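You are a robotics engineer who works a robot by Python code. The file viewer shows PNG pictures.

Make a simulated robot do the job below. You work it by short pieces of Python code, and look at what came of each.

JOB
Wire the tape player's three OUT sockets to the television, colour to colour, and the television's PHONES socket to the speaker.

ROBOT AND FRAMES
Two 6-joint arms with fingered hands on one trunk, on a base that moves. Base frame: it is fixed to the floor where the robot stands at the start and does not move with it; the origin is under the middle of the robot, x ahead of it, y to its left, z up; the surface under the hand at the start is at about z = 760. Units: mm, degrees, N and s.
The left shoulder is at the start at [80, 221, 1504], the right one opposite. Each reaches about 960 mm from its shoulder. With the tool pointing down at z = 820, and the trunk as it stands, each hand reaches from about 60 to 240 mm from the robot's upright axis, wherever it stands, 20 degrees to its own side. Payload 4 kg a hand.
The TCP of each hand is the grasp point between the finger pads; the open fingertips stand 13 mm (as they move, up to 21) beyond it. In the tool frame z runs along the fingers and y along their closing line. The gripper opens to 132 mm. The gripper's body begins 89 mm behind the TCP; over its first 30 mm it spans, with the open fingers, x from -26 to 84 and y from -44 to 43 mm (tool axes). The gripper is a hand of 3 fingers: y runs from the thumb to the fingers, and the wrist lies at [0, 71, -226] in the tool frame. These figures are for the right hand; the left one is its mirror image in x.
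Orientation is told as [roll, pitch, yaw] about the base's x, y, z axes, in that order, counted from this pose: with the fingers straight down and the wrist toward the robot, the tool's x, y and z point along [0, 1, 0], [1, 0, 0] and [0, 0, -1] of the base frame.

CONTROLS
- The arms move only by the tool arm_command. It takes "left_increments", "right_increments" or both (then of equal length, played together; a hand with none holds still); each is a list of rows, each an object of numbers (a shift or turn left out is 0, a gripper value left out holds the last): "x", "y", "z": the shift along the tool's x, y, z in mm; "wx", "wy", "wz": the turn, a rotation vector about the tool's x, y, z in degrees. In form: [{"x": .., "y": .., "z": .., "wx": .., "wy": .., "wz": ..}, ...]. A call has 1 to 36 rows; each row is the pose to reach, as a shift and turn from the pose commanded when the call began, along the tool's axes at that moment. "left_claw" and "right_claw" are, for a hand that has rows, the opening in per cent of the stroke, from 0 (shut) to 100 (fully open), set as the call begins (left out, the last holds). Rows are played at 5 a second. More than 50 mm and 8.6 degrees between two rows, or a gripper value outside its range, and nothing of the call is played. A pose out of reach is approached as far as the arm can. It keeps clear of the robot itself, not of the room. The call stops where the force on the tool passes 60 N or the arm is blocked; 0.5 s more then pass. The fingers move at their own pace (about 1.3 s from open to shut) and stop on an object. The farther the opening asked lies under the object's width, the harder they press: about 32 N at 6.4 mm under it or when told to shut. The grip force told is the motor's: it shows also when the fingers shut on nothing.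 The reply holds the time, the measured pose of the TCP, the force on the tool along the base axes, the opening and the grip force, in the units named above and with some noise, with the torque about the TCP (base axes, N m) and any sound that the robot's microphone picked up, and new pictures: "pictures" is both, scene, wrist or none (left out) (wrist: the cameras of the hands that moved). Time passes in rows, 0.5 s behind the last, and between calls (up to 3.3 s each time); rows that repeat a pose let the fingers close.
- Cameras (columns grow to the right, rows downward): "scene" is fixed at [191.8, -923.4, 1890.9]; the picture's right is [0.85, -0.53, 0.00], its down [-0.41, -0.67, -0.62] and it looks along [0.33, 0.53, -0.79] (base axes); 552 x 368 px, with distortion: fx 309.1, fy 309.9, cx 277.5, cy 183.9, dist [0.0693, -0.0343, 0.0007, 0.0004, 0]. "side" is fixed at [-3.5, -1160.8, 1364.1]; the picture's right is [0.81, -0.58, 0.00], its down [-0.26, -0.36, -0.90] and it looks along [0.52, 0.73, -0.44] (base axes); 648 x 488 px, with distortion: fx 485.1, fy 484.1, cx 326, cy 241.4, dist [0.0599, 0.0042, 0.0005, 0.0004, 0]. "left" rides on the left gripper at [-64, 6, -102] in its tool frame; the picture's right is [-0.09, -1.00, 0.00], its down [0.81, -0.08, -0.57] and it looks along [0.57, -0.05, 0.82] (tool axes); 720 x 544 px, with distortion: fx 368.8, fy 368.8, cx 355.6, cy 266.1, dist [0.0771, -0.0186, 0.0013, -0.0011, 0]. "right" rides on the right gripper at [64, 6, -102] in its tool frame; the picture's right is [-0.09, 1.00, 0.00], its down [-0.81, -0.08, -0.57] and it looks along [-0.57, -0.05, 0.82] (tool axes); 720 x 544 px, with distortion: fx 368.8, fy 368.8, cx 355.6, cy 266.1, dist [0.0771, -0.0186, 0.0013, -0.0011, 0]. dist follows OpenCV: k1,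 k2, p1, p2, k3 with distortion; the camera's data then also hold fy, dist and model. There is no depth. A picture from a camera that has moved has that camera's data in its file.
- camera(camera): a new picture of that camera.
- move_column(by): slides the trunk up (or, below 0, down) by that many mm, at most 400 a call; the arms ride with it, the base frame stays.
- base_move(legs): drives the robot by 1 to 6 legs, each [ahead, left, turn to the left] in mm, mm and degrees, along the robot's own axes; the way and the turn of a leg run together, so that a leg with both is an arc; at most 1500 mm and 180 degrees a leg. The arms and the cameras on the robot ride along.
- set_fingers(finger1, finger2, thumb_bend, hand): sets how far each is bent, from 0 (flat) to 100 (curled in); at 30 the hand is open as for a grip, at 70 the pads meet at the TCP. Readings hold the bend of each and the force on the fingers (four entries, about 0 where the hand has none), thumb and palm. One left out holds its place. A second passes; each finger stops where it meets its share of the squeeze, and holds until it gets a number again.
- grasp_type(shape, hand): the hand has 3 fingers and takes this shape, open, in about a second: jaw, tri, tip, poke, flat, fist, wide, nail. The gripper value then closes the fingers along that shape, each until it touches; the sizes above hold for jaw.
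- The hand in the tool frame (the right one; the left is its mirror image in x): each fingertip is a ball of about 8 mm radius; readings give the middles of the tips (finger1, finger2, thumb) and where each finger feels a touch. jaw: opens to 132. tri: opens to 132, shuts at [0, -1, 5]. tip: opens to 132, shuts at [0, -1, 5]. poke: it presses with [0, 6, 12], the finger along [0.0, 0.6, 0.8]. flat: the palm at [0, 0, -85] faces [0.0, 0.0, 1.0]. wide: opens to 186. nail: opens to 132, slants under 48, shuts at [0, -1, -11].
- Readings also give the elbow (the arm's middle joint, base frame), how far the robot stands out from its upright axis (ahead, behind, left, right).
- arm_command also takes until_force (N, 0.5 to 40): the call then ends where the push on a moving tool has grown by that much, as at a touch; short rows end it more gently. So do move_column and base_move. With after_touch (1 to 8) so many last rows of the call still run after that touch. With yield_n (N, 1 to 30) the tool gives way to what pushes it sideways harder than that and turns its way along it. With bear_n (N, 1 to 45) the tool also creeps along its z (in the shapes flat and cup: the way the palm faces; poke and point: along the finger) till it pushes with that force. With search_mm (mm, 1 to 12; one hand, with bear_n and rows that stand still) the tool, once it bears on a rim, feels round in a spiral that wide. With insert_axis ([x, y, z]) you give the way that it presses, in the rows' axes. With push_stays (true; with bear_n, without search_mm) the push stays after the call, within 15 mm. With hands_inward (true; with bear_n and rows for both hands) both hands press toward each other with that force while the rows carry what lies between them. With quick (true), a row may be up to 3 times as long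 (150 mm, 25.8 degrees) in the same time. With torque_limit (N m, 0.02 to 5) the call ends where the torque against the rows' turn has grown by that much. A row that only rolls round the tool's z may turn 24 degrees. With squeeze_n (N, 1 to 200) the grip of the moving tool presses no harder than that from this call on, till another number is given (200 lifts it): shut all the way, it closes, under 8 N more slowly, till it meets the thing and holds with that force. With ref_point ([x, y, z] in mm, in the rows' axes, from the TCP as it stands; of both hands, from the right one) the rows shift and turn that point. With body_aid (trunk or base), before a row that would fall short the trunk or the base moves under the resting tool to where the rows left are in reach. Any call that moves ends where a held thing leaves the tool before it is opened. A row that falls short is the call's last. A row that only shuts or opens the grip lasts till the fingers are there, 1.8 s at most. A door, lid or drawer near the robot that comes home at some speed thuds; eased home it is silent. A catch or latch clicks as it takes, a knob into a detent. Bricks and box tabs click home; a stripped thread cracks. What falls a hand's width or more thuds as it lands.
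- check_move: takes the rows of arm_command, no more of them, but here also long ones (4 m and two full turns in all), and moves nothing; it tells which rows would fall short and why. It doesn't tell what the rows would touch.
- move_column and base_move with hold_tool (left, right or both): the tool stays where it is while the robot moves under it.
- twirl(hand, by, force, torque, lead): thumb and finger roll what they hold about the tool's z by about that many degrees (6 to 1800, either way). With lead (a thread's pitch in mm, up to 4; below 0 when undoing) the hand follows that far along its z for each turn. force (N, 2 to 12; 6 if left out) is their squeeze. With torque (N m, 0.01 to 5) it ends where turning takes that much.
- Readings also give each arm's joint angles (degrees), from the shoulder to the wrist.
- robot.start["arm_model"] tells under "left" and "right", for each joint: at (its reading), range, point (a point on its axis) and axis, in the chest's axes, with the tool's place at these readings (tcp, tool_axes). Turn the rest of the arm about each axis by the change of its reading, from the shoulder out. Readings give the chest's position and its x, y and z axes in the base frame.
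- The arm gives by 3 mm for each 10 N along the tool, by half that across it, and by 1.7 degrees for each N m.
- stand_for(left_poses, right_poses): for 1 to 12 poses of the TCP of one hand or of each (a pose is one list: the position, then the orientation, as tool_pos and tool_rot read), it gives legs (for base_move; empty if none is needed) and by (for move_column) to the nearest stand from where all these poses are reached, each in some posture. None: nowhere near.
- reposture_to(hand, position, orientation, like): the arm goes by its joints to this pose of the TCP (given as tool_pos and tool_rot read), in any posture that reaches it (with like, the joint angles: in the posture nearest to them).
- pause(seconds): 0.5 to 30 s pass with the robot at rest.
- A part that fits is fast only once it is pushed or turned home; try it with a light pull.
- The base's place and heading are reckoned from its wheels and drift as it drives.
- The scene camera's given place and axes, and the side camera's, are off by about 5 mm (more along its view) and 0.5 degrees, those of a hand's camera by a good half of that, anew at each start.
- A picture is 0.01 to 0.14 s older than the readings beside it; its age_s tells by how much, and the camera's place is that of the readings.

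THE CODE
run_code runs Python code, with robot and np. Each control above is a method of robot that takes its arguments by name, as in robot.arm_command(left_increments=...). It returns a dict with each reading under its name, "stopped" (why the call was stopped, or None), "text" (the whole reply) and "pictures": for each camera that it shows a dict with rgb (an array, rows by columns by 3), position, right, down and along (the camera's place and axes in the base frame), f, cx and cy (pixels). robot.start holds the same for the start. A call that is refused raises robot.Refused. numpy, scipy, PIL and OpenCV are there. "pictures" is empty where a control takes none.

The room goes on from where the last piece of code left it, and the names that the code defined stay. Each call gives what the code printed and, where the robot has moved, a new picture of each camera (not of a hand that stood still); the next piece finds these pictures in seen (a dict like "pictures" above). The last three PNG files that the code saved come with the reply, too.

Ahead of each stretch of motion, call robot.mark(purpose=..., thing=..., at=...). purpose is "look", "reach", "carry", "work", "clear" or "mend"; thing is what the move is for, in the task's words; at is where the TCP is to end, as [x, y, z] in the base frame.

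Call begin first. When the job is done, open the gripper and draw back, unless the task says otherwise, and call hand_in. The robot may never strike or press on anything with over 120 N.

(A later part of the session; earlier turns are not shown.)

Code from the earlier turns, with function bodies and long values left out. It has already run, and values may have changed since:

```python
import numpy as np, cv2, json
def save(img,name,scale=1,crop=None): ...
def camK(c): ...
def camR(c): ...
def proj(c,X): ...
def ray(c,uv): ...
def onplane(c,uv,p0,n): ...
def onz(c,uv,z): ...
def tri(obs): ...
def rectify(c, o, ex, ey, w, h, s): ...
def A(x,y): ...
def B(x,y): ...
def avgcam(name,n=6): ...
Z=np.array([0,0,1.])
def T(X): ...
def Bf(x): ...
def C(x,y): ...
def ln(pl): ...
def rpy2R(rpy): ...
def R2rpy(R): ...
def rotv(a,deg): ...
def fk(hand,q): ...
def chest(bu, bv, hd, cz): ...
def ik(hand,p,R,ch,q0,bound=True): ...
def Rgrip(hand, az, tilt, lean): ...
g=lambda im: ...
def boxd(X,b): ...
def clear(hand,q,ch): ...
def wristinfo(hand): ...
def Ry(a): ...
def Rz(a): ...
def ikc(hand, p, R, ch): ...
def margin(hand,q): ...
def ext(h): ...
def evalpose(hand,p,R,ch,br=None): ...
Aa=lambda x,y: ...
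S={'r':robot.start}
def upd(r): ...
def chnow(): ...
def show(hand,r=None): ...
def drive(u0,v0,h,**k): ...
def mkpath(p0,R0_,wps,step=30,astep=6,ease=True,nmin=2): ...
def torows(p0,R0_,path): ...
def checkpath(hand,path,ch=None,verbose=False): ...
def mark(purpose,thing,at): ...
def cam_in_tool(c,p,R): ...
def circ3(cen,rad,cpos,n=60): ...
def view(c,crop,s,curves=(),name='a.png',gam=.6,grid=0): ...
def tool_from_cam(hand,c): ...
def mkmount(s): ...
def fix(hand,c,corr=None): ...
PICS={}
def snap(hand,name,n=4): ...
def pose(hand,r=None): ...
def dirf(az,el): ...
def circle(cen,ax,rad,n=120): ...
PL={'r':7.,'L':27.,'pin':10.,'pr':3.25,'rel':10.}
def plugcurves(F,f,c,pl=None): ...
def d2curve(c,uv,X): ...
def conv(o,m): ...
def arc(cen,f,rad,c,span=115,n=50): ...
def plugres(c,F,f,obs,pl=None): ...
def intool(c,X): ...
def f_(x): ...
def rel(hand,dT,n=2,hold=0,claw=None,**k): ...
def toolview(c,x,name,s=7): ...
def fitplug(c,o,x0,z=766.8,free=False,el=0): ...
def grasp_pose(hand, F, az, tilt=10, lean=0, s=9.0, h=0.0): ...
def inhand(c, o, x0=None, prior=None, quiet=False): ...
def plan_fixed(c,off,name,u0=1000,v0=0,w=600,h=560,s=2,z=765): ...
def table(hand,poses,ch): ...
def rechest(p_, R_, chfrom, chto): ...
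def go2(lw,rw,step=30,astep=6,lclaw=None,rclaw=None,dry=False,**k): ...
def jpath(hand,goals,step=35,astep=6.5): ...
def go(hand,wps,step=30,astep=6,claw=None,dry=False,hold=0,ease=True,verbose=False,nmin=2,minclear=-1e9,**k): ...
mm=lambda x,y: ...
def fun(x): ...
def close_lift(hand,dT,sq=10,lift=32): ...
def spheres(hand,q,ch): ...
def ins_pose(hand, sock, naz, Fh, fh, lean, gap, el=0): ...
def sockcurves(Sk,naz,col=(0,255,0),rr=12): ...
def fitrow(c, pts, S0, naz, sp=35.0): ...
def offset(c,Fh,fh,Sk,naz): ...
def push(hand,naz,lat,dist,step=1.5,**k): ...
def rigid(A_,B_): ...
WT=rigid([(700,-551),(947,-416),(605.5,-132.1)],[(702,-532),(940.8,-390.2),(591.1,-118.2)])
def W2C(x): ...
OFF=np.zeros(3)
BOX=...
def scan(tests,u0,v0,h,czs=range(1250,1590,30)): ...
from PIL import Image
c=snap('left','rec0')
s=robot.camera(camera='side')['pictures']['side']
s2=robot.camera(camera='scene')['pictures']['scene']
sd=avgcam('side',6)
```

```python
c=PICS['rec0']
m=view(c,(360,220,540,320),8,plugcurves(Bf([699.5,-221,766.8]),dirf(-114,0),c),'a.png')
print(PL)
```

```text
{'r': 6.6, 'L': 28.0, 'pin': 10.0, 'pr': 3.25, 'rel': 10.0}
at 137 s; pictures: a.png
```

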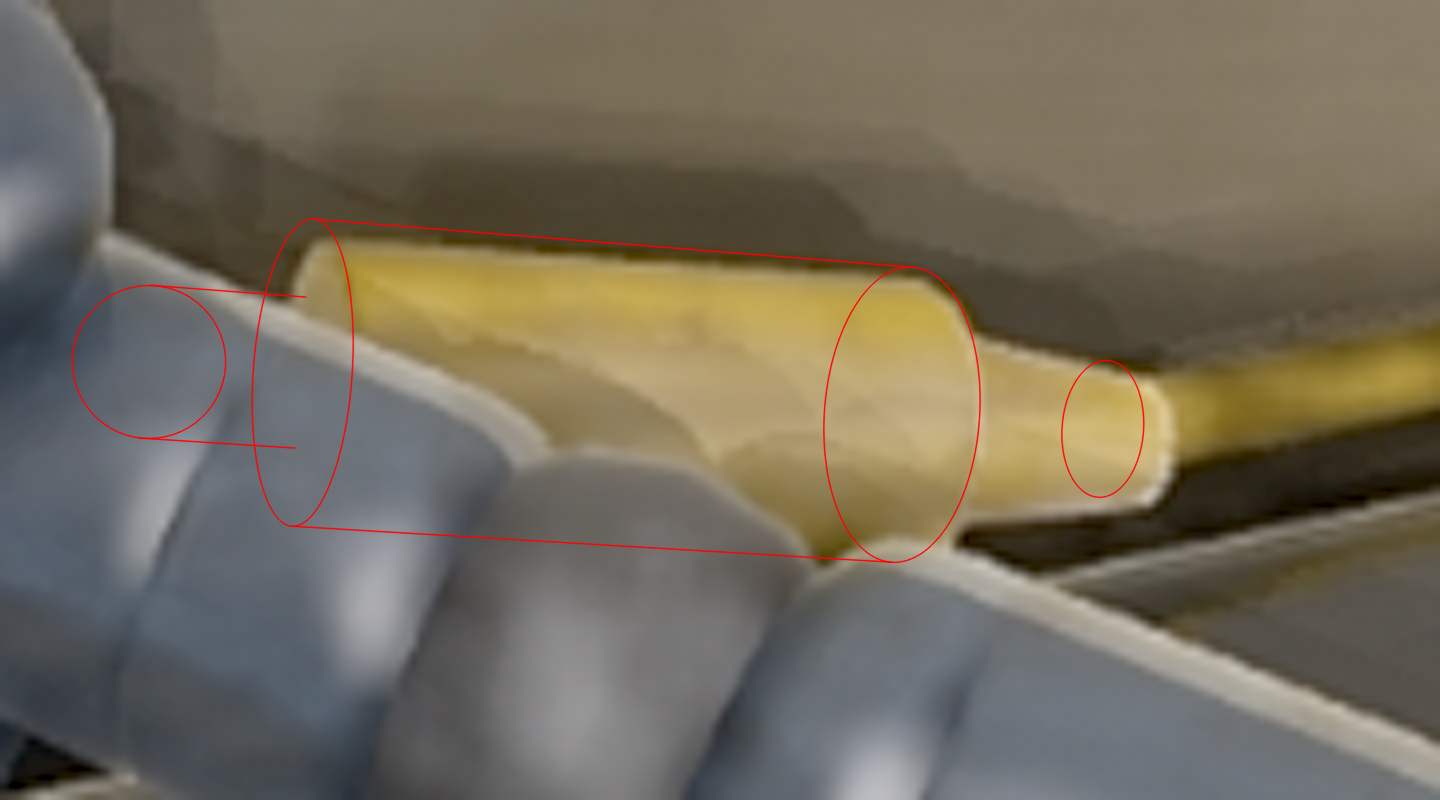

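```python
c=PICS['rec0']
o={'S':[m(400,243),m(600,255),m(800,269),m(900,277)],'F':[m(345,270),m(355,315),m(302,265)],'B':[m(950,295),m(975,340),m(985,420),m(970,510)],'E':[m(1172,420),m(1168,480)]}
F,az,el=fitplug(c,o,[699.5,-221,-114])
def len_pose(F,az,tilt=11,lean=-3,h=0,ztip=-9,verbose=True):
    a=np.array([np.cos(np.radians(az)),np.sin(np.radians(az)),0]); n=np.array([a[1],-a[0],0]) # n: plug's right
    fm=F+a*5.5; th=F-a*(28+6.2)+n*11.1
    d=fm-th; haz=np.degrees(np.arctan2(d[1],d[0]))+90; sep=np.linalg.norm(d[:2])
    R=Rgrip('left',haz,tilt,lean); mid=(fm+th)/2
    p=Bf(mid)-R@np.array([0,-0.3,ztip]); low=min((R@np.array(q))[2] for q in ([-16.8,20,-3],[-4.8,-20,-2.5]))
    p[2]=760.3-low+h
    if verbose: print('hand az',haz,'sep',sep,'thumb',th,'fingers',fm,'TCP',T(p))
    return T(p),R,haz
pL,RL,haz=len_pose(F,az)
table('left',[('pinch',pL,RL),('above',pL+[-4,0,24],RL)],chnow())
p0=T(pose('left')[0]); R0=pose('left')[1]
go('left',[(p0+[-3,0,22],R0)],dry=True)
```

```text
plug F [ 701.4 -220.6  766.8] az -111.8 el 0.0 maxres 2.09
hand az -6.171203081052184 sep 41.2225666352788 thumb [ 703.8 -184.8  766.8] fingers [ 699.3 -225.8  766.8] TCP [ 703.2 -206.2  759.8]
   pinch [ 61.4  14.5   0.   50.5 -41.3 -46.  -87.9] m 46 D 681 (4.6, 'tv', 'dip')
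   above [ 61.6  11.3   0.   59.7 -37.9 -50.4 -93.1] m 45 D 660 (8.6, 'tv', 'dip')
path n 2 margin 51.2 Dmax 649 clear (14.6, 'tv', 'thumbknuckle') maxdq 3.5 end q [ 55.8   3.7   0.   67.2 -49.6 -45.  -90.8]
at 137 s; pictures: none, as the robot has not moved
```

```python
mark('mend','fallen yellow plug',pL)
rel('left',[-2,-3,23],n=2)
go('left',[(pL+[-4,0,25],RL)],claw=27,nmin=3,hold=1)
c=snap('left','len1')
p,R=c['tool']
tips=np.array(S['r'][[k for k in S['r'] if 'left' in k and 'tip' in k][0]]); print(tips)
m=view(c,(230,160,520,360),5,plugcurves(Bf(F),dirf(az,0),c),'a.png')
```

```text
t 138.2 stop: None | T pos [ 688.7 -237.6  787.4] F(T) [ 0.6 -0.3 -0.4] M [-0.01, -0.0, -0.02] open 0.2 grip 8.1
   q [55.7, 3.2, 0.0, 68.3, -48.9, -45.5, -91.7] tips [[-12.1, 3.7, -11.7], [11.3, 4.1, -11.3], [0.0, -3.8, -13.6]] ff [0.0, 0.0, 0.0, 0.0, 0.1, 0.1] bend [77.0, 77.0, 61.0]
   > left joints allow a turn about the tool's z of: [30.0, -300.0]
path n 5 margin 45.4 Dmax 659 clear (8.6, 'tv', 'dip') maxdq 3.4 end q [ 61.6  11.2   0.   59.9 -37.9 -50.6 -93.2]
t 139.6 stop: None | T pos [ 701.9 -202.7  784.3] F(T) [ 1.4  0.1 -1. ] M [0.01, -0.03, 0.02] open 35.7 grip 0.0
   q [62.7, 11.2, 0.0, 60.0, -36.7, -49.6, -94.8] tips [[-12.1, 26.1, -11.4], [12.5, 26.8, -10.2], [-0.2, -27.0, -11.8]] ff [0.0, 0.0, 0.0, 0.0, 0.1, 0.0] bend [64.0, 64.0, 48.0]
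   > left joints allow a turn about the tool's z of: [40.0, -100.0]
[[-12.1  26.1 -11.4]
 [ 12.5  26.8 -10.2]
 [ -0.2 -27.  -11.8]]
at 140 s; pictures: scene, left, side, a.png
```

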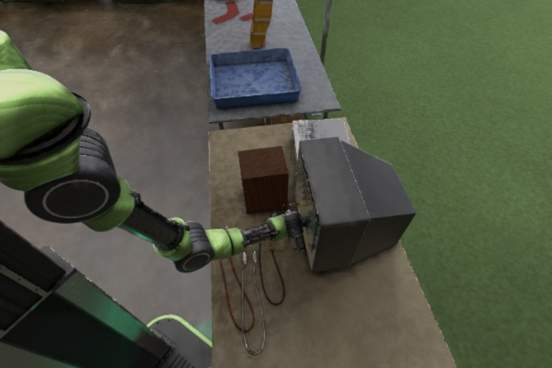

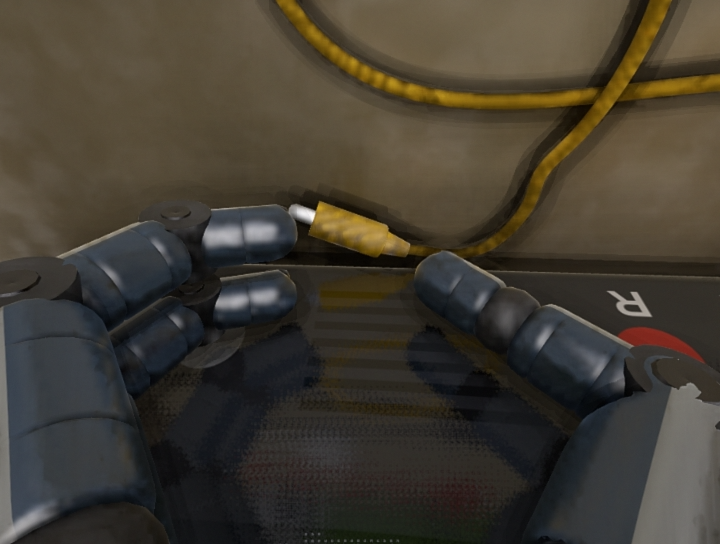

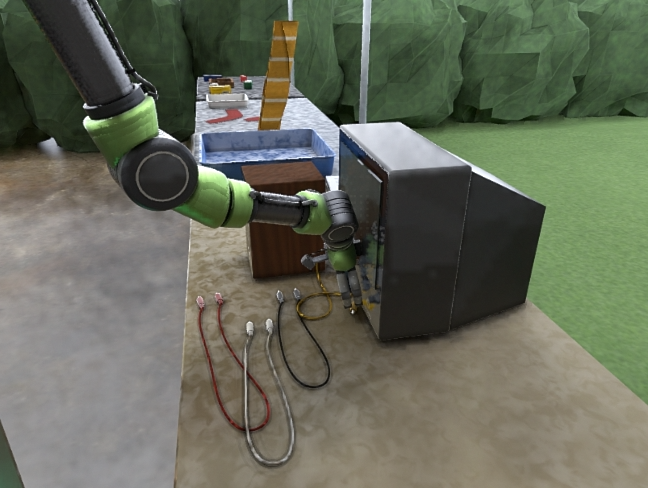

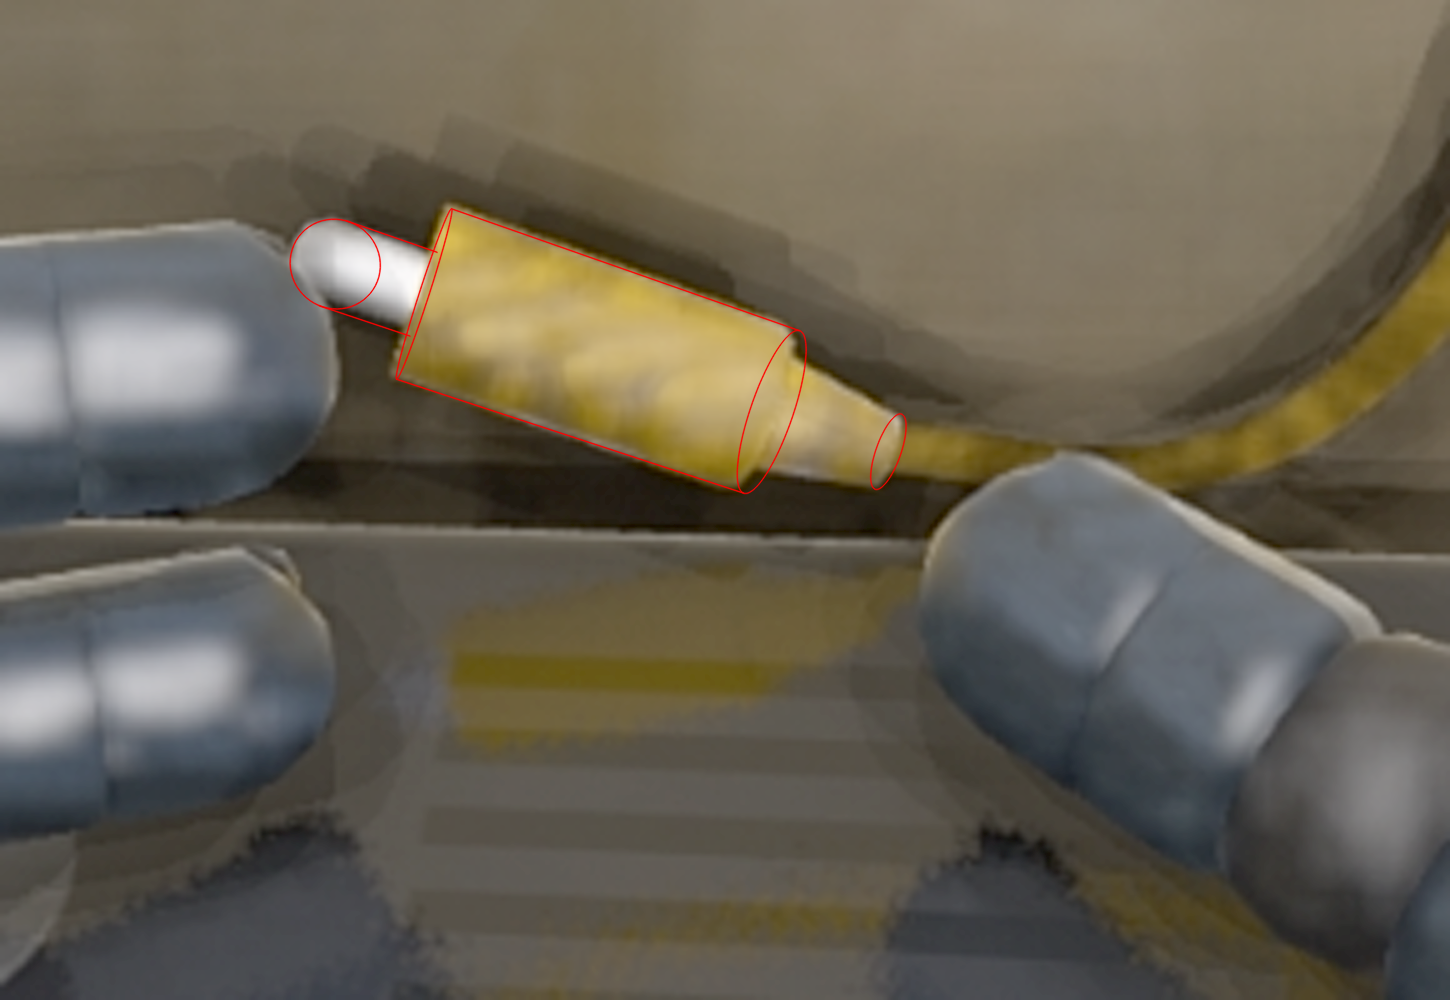

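```python
pL,RL,haz=len_pose(F+[-0.3,0,0],az,ztip=-11)
show('left'); print(T(pose('left')[0]))
go('left',[(pL+[-1,0,10],RL),(pL+[0,0,2.5],RL)],step=6,hold=1,until_force=3)
c=snap('left','len2')
print(T(c['tool'][0]))
m=view(c,(230,200,520,400),5,plugcurves(Bf(F),dirf(az,0),c),'a.png')
```

```text
hand az -6.171203081052184 sep 41.2225666352788 thumb [ 703.5 -184.8  766.8] fingers [ 699.  -225.8  766.8] TCP [ 703.2 -206.3  759.8]
t 139.6 stop: None | T pos [ 701.9 -202.7  784.3] F(T) [ 1.4  0.1 -1. ] M [0.01, -0.03, 0.02] open 35.7 grip 0.0
   q [62.7, 11.2, 0.0, 60.0, -36.7, -49.6, -94.8] tips [[-12.1, 26.1, -11.4], [12.5, 26.8, -10.2], [-0.2, -27.0, -11.8]] ff [0.0, 0.0, 0.0, 0.0, 0.1, 0.0] bend [64.0, 64.0, 48.0]
   > left joints allow a turn about the tool's z of: [40.0, -100.0]
[ 700.7 -203.9  784.4]
path n 6 margin 45.1 Dmax 678 clear (4.6, 'tv', 'dip') maxdq 1.8 end q [ 61.3  14.1   0.   51.6 -40.9 -46.6 -88.4]
t 141.4 stop: None | T pos [ 704.5 -205.9  761.7] F(T) [ 0.6 -0.4  0.4] M [-0.01, 0.01, -0.02] open 35.7 grip 0.0
   q [61.8, 14.1, 0.0, 51.9, -40.6, -46.7, -89.1] tips [[-12.1, 26.1, -11.4], [12.5, 26.8, -10.2], [-0.2, -27.0, -11.8]] ff [0.0, 0.0, 0.1, 0.0, 0.0, 0.0] bend [64.0, 64.0, 48.0]
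   > left joints allow a turn about the tool's z of: [40.0, -60.0]
[ 703.9 -206.5  762. ]
at 141 s; pictures: scene, left, side, a.png
```

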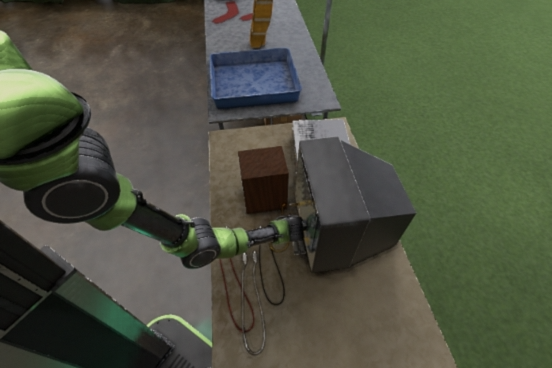

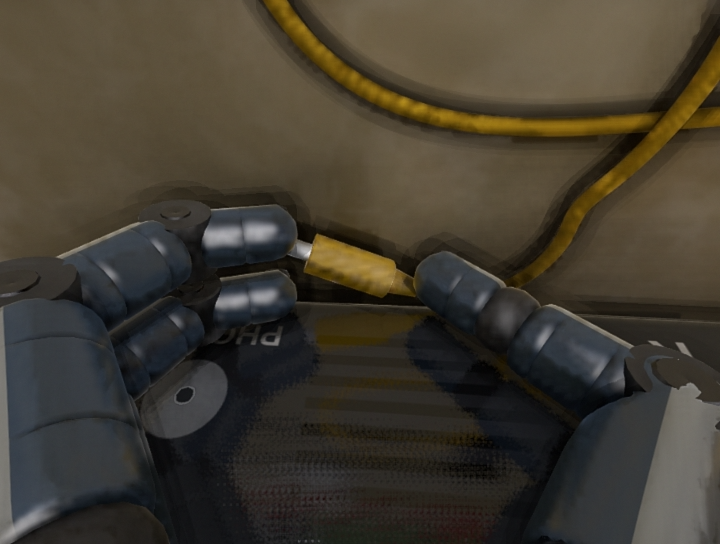

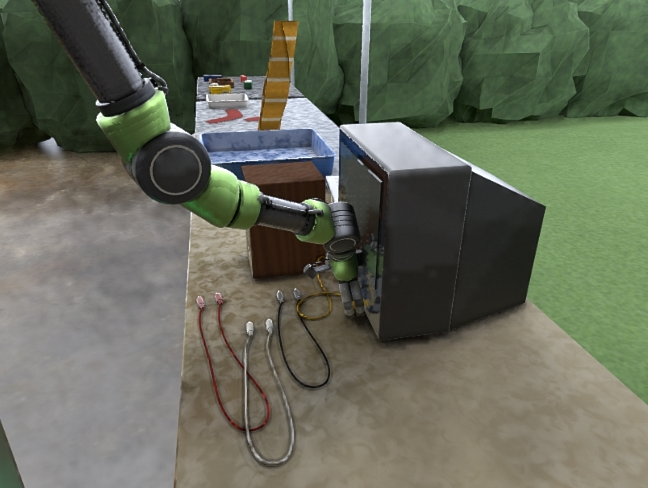

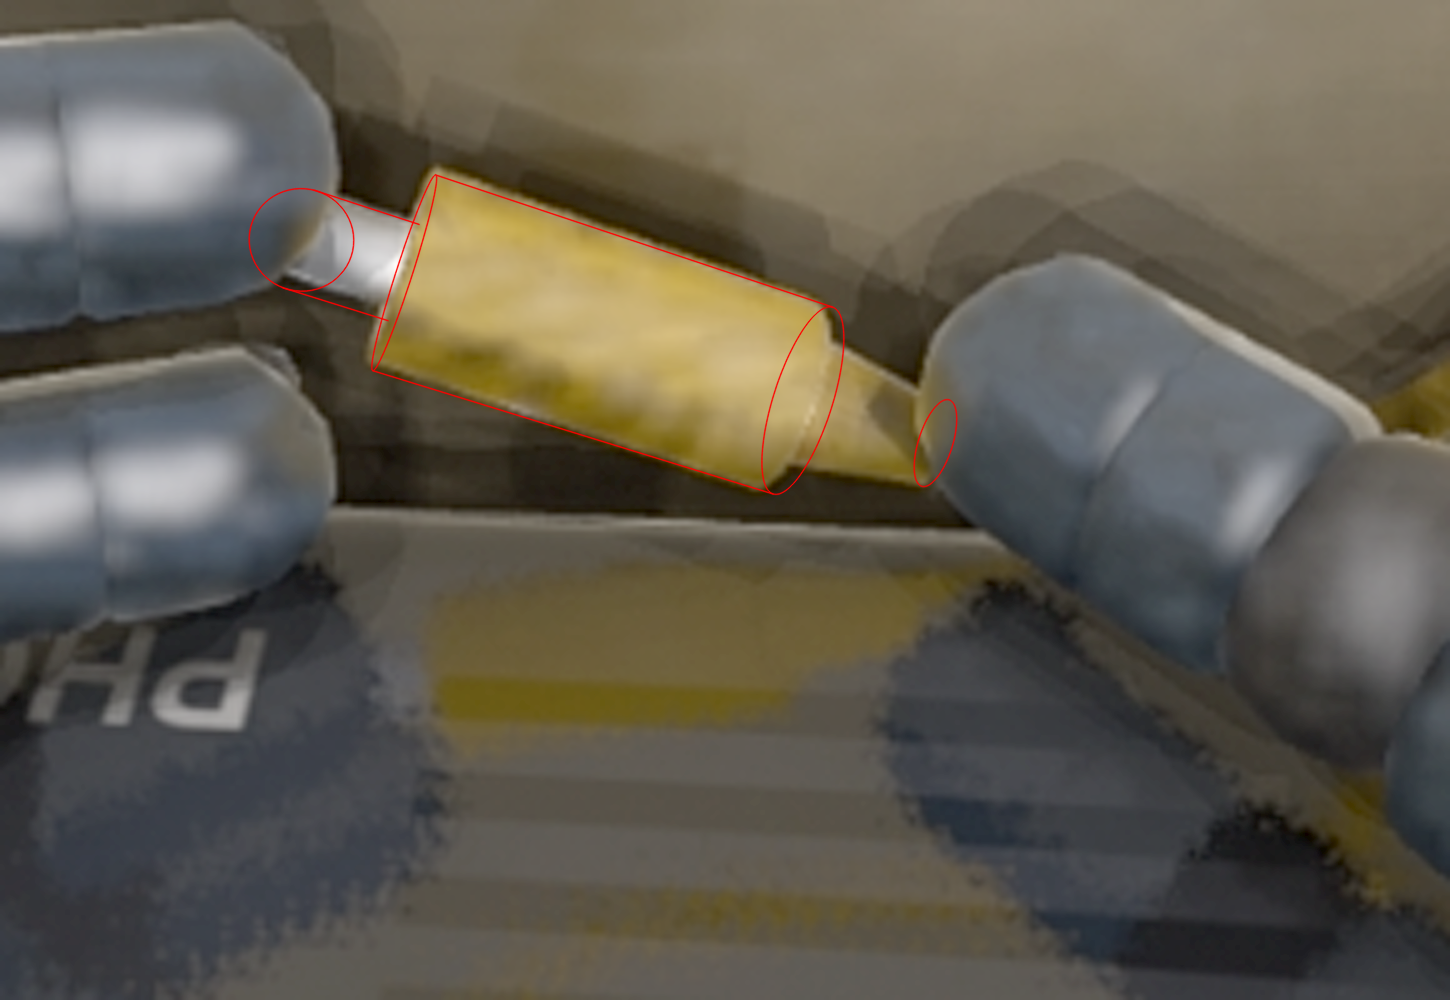

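```python
close_lift('left',[-1.3,0,-2.2],sq=6)
c=snap('left','len3')
print(T(c['tool'][0]))
m=view(c,(230,200,520,400),5,plugcurves(Bf(F),dirf(az,0),c),'a.png')
print(S['r']['text'])
```

```text
t 142.5 stop: None | T pos [ 704.7 -205.7  760.2] F(T) [-0.2  0.   5. ] M [0.11, 0.02, -0.02] open 35.5 grip 0.0
   q [61.8, 14.3, 0.0, 51.2, -41.3, -46.2, -88.5] tips [[-12.1, 26.1, -11.4], [12.5, 26.8, -10.2], [0.0, -25.7, -12.8]] ff [0.0, 0.1, 0.0, 0.0, 5.1, 0.0] bend [64.0, 64.0, 48.0]
   > left_mean force: [0.59, 0.28, 4.18]
   > left_touch: [-, -, [-5.5, -26.2, -2.0]]
   > right_mean force: [-0.18, -0.37, -0.25]
   > left joints allow a turn about the tool's z of: [40.0, -60.0]
t 144.4 stop: None | T pos [ 704.  -206.6  761.9] F(T) [-0.3 -2.6  4.4] M [-0.02, 0.01, -0.02] open 15.7 grip 2.1
   q [61.8, 14.0, 0.0, 51.9, -40.6, -46.5, -89.1] tips [[-11.9, 16.5, -11.6], [12.3, 10.8, -8.9], [-0.2, -21.4, -12.3]] ff [1.7, 6.1, 0.0, 0.0, 2.5, 0.1] bend [71.0, 73.0, 48.0]
   > left_mean force: [-0.01, -0.86, 3.63]
   > left_touch: [[-5.2, 18.5, -6.5], [6.6, 9.2, -7.2], [3.5, -15.2, -8.1]]
   > right_mean force: [-0.29, -0.05, -0.04]
   > left joints allow a turn about the tool's z of: [40.0, -60.0]
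[ 703.9 -207.1  762. ]
clock: 144.4
left_tool_pos: [567.3, -465.2, 761.9]
left_tool_rot: [10.9, -2.9, -119.0]
left_force: [-1.3, -2.3, 4.4]
left_mean force: [-0.01, -0.86, 3.63]
left_moment: [-0.01, 0.02, -0.02]
left_opening: 15.7
left_finger_force: 2.1
left_shape: nail
left_bend: [71.0, 73.0, 48.0]
left_finger forces: [1.7, 6.1, 0.0, 0.0, 2.5, 0.1]
left_fingertips: [[-11.9, 16.5, -11.6], [12.3, 10.8, -8.9], [-0.2, -21.4, -12.3]]
left_touch: [[-5.2, 18.5, -6.5], [6.6, 9.2, -7.2], [3.5, -15.2, -8.1]]
left_joint angles: [61.8, 14.0, 0.0, 51.9, -40.6, -46.5, -89.1]
left_elbow: [203.8, -482.1, 1160.9]
right_tool_pos: [-486.4, -1009.9, 1044.4]
right_tool_rot: [-9.1, -2.7, -10.1]
right_force: [-0.2, 0.9, -0.3]
right_mean force: [-0.29, -0.05, -0.04]
right_moment: [-0.04, 0.02, -0.01]
right_opening: 21.9
right_finger_force: 0.0
right_shape: nail
right_bend: [68.0, 69.0, 48.0]
right_finger forces: [0.0, 0.0, 0.0, 0.0, 0.0, 0.0]
right_fingertips: [[12.1, 19.5, -10.0], [-12.1, 19.1, -11.1], [0.0, -20.4, -12.4]]
right_joint angles: [43.9, -4.3, 0.0, 123.2, -36.5, -101.6, -107.6]
right_elbow: [-324.2, -680.1, 1137.9]
left joints allow a turn about the tool's z of: [40.0, -60.0]
trunk travel left (down, up): [-768.0, 72.0]
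robot x, y, heading: [-157.0, -501.3, -64.0]
stands out: [380.0, 290.0, 734.0, 583.0]
chest position: [-156.9, -505.9, 1515.5]
chest axes: [[0.4386, -0.8987, -0.0012], [0.8987, 0.4386, 0.0001], [0.0005, -0.0011, 1.0]]
at 144 s; pictures: scene, left, side, a.png
```

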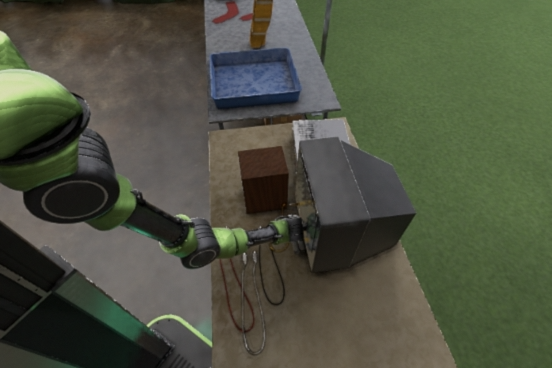

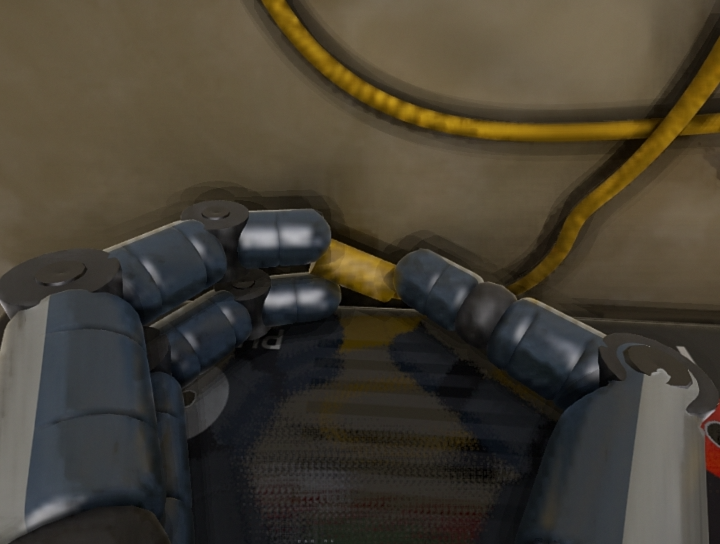

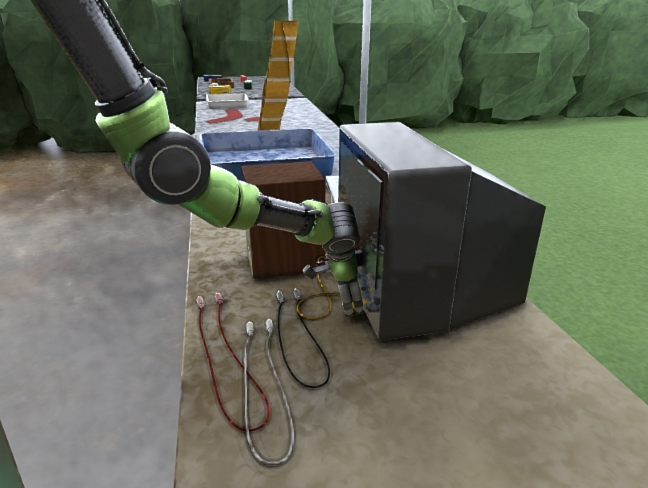

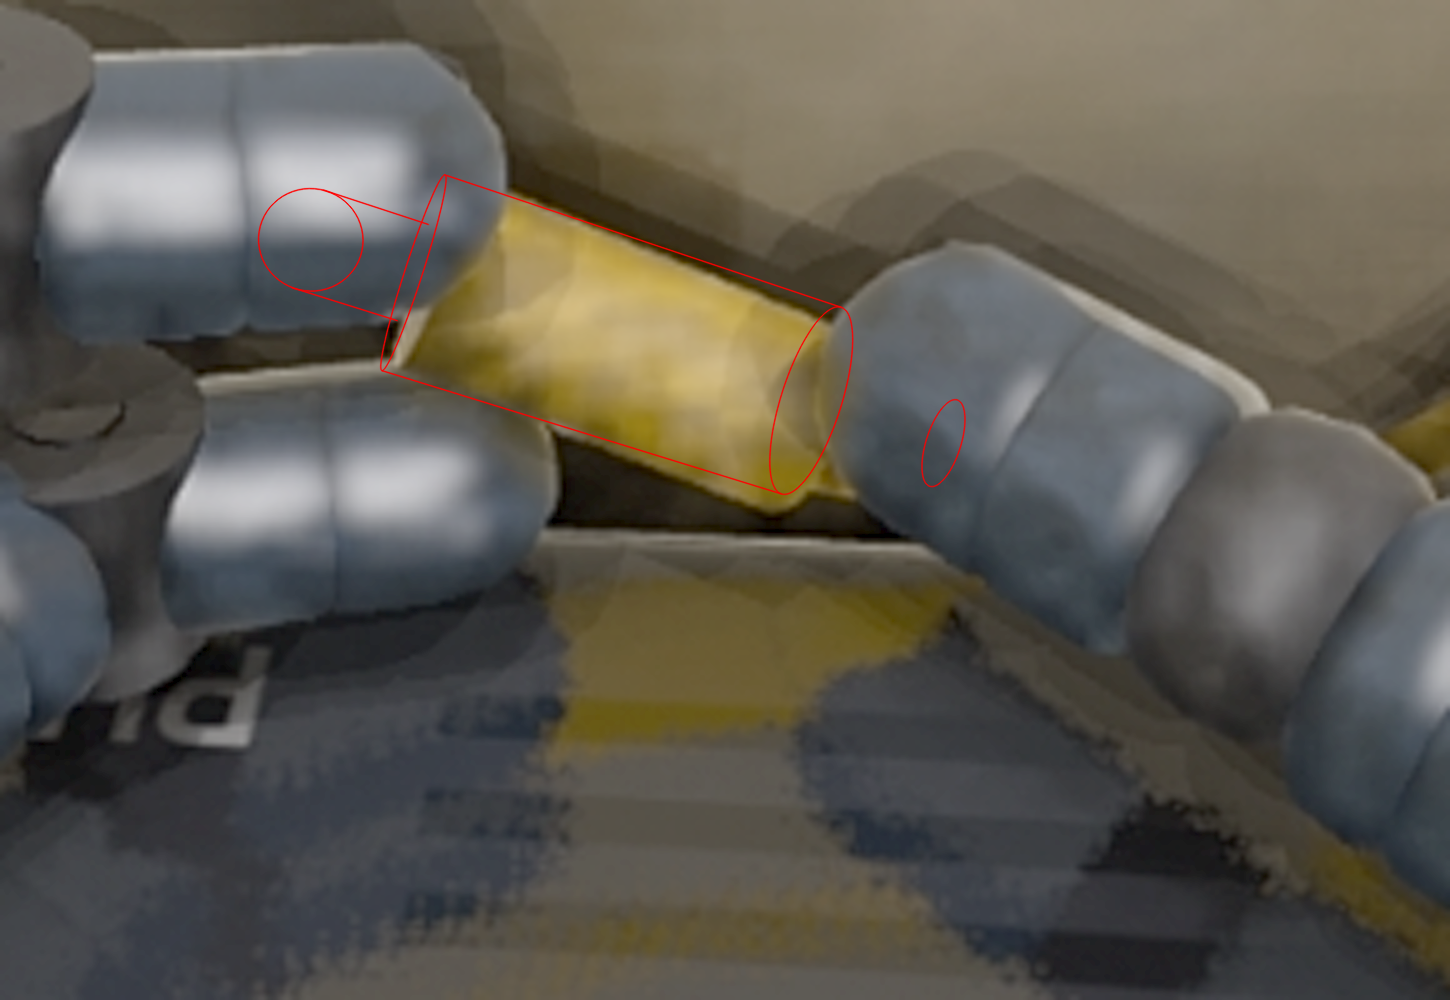

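```python
p0,R0=pose('left'); p0=T(p0)
mark('mend','fallen yellow plug',[640,-275,763])
go('left',[(p0+[-1,0,0.9],R0),(p0+[-24,-14,1.2],rotv(Z,6)@R0)],step=7,astep=3)
c=snap('left','len4')
print(T(c['tool'][0]))
m=view(c,(230,200,520,400),5,(),'a.png')
```

```text
path n 7 margin 45.8 Dmax 678 clear (5.5, 'tv', 'dip') maxdq 1.2 end q [ 59.6   9.7   0.   57.8 -41.5 -52.8 -82.8]
t 146.3 stop: None | T pos [ 678.9 -219.8  761.4] F(T) [1.  0.7 1.6] M [-0.01, 0.01, 0.0] open 15.7 grip 3.9
   q [60.3, 9.4, 0.0, 58.3, -41.2, -52.5, -83.7] tips [[-11.9, 15.1, -11.2], [12.3, 11.3, -10.2], [-0.3, -19.5, -12.7]] ff [5.9, 8.1, 0.1, 0.1, 5.7, 0.1] bend [71.0, 73.0, 48.0]
   > left_touch: [[-6.4, 15.0, -5.6], [6.1, 8.2, -5.2], [3.1, -14.2, -9.3]]
   > left joints allow a turn about the tool's z of: [40.0, -110.0]
[ 678.6 -220.9  762.4]
at 146 s; pictures: scene, left, side, a.png
```

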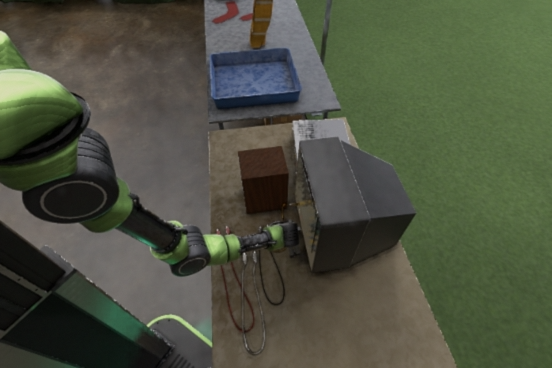

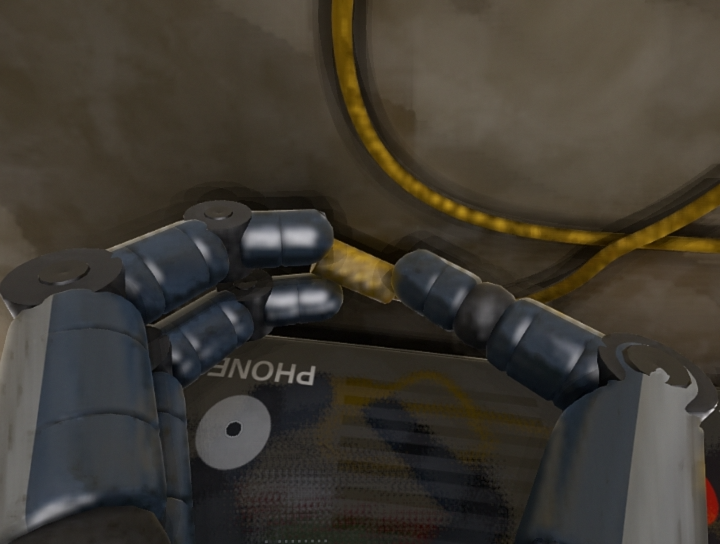

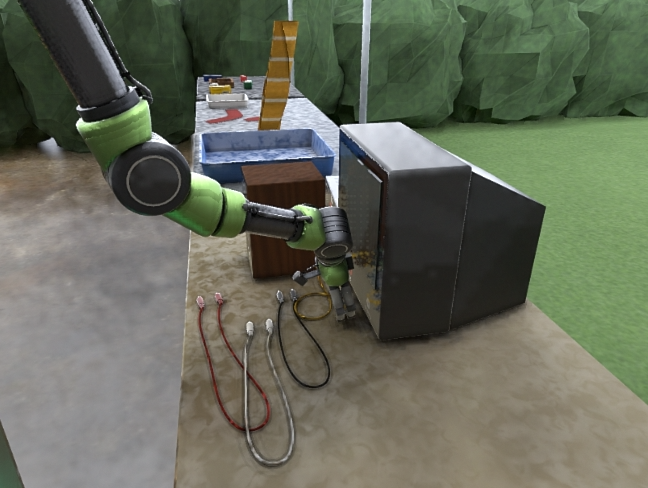

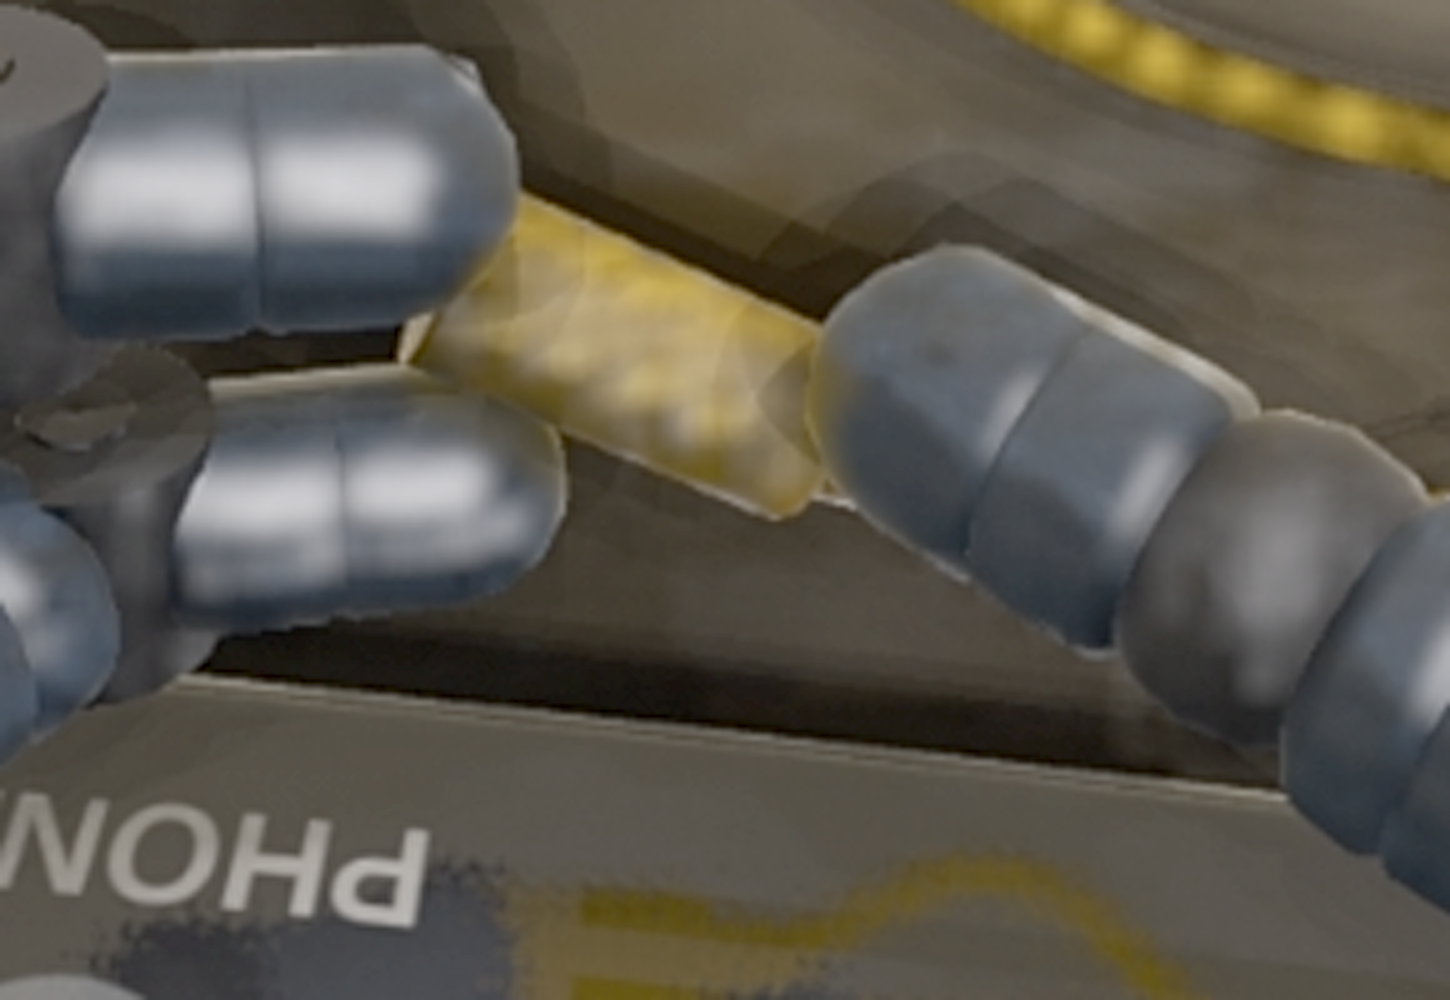

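```python
p0,R0=pose('left'); p0=T(p0)
z0=p0[2]
W=[([672,-255,z0+1.0],Rgrip('left',10,11,-3.5)),([658,-278,z0+2],Rgrip('left',40,11,-6)),([642,-288,z0+3],Rgrip('left',75,11,-10))]
w=go('left',W,step=12,astep=5,dry=True,verbose=True)
for az_ in (-41,-55,-65):
    table('left',[('g%d'%az_,*grasp_pose('left',[652,-298],az_-3,3,-3))],chnow())
```

```text
0 [ 677.5 -227.8  762.6] [ 58.5   9.2   0.   58.5 -41.8 -54.6 -80.6] 663 (10.8, 'table', 'dip')
1 [ 675.5 -240.9  763. ] [ 56.4   8.6   0.   59.4 -41.8 -58.1 -76.4] 661 (11.3, 'table', 'dip')
2 [ 673.3 -251.4  763.3] [ 54.8   8.2   0.   60.  -41.6 -61.3 -72.7] 659 (11.8, 'table', 'dip')
3 [ 670.7 -257.7  763.5] [ 53.7   8.1   0.   60.2 -41.2 -64.4 -68.8] 658 (12.2, 'table', 'dip')
4 [ 668.4 -262.8  763.7] [ 52.8   8.2   0.   60.1 -40.5 -67.7 -64.5] 659 (12.6, 'table', 'dip')
5 [ 666.2 -267.1  763.9] [ 52.    8.5   0.   59.9 -39.5 -70.9 -60.4] 659 (13.0, 'table', 'dip')
6 [ 664.1 -270.9  764. ] [ 51.4   8.8   0.   59.6 -38.4 -73.9 -56.3] 660 (13.4, 'table', 'dip')
7 [ 662.  -273.9  764.2] [ 50.9   9.1   0.   59.2 -37.1 -76.7 -52.4] 661 (13.8, 'table', 'dip')
8 [ 659.8 -276.4  764.3] [ 50.6   9.5   0.   58.9 -35.6 -79.3 -48.5] 662 (14.2, 'table', 'dip')
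9 [ 657.4 -278.4  764.5] [ 50.4   9.8   0.   58.6 -34.1 -81.8 -44.7] 663 (14.6, 'table', 'dip')
10 [ 655.  -280.1  764.6] [ 50.3   9.9   0.   58.5 -32.4 -83.9 -40.8] 663 (14.7, 'table', 'thumbdip')
11 [ 652.7 -281.8  764.7] [ 50.3  10.    0.   58.4 -30.6 -85.8 -36.9] 663 (14.4, 'table', 'thumbdip')
12 [ 650.4 -283.3  764.9] [ 50.3  10.1   0.   58.4 -28.8 -87.7 -33. ] 663 (14.2, 'table', 'thumbdip')
13 [ 648.2 -284.7  765. ] [ 50.4  10.2   0.   58.3 -26.8 -89.3 -29.1] 663 (14.0, 'table', 'thumbdip')
14 [ 646.1 -285.9  765.2] [ 50.5  10.4   0.   58.3 -24.7 -90.8 -25.1] 663 (13.3, 'tv', 'wrist')
15 [ 644.1 -287.   765.3] [ 50.7  10.5   0.   58.2 -22.6 -92.2 -21.2] 663 (12.6, 'tv', 'wrist')
16 [ 642.7 -287.7  765.4] [ 50.8  10.5   0.   58.2 -21.  -93.1 -18.3] 663 (12.0, 'tv', 'wrist')
17 [ 642.  -288.   765.4] [ 50.9  10.5   0.   58.2 -20.2 -93.5 -16.9] 663 (11.8, 'tv', 'wrist')
path n 18 margin 21.5 Dmax 663 clear (10.8, 'table', 'dip') maxdq 4.3 end q [ 50.9  10.5   0.   58.2 -20.2 -93.5 -16.9]
   g-41 [  56.1   -0.4    0.    70.1  -26.2  -38.6 -131.9] m 40 D 631 (9.1, 'table', 'dip')
   g-55 [  58.9   -0.1    0.    69.8  -11.3  -33.4 -157.3] m 15 D 632 (9.1, 'table', 'dip')
   g-65 [  60.7    0.6    0.    69.1    1.8  -32.3 -177.7] m -6 D 634 (9.0, 'table', 'dip')
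at 146 s; pictures: none, as the robot has not moved
```

```python
W=[([672,-255,z0+1.0],Rgrip('left',10,11,-3.5)),([658,-278,z0+2],Rgrip('left',42,11,-6.5)),([640,-288,z0+3.2],Rgrip('left',86,11,-12))]
go('left',W,step=12,astep=5,minclear=6)
c=snap('left','len5')
print(T(c['tool'][0]))
m=view(c,(230,200,520,400),5,(),'a.png')
sd=avgcam('side',4); view(sd,(240,250,400,370),8,(),'b.png',gam=.8);
```

```text
path n 21 margin 20.2 Dmax 663 clear (10.8, 'table', 'dip') maxdq 4.1 end q [ 51.6  10.4   0.   58.6 -15.2 -94.8  -7.5]
t 151.1 stop: None | T pos [ 640.7 -285.9  763.4] F(T) [ 0.3 -0.3  0.8] M [0.03, 0.0, 0.02] open 15.6 grip 4.9
   q [52.2, 10.3, 0.0, 58.7, -15.5, -94.5, -8.1] tips [[-11.9, 15.1, -11.2], [11.6, 11.1, -8.7], [-0.3, -19.5, -12.7]] ff [6.0, 7.8, 0.0, 0.0, 4.5, 0.1] bend [71.0, 73.0, 48.0]
   > left_touch: [[-7.2, 15.9, -5.5], [5.4, 6.7, -4.7], [1.3, -14.9, -8.1]]
   > left joints allow a turn about the tool's z of: [150.0, -180.0]
[ 640.1 -288.2  764.8]
at 151 s; pictures: scene, left, side, a.png, b.png
```

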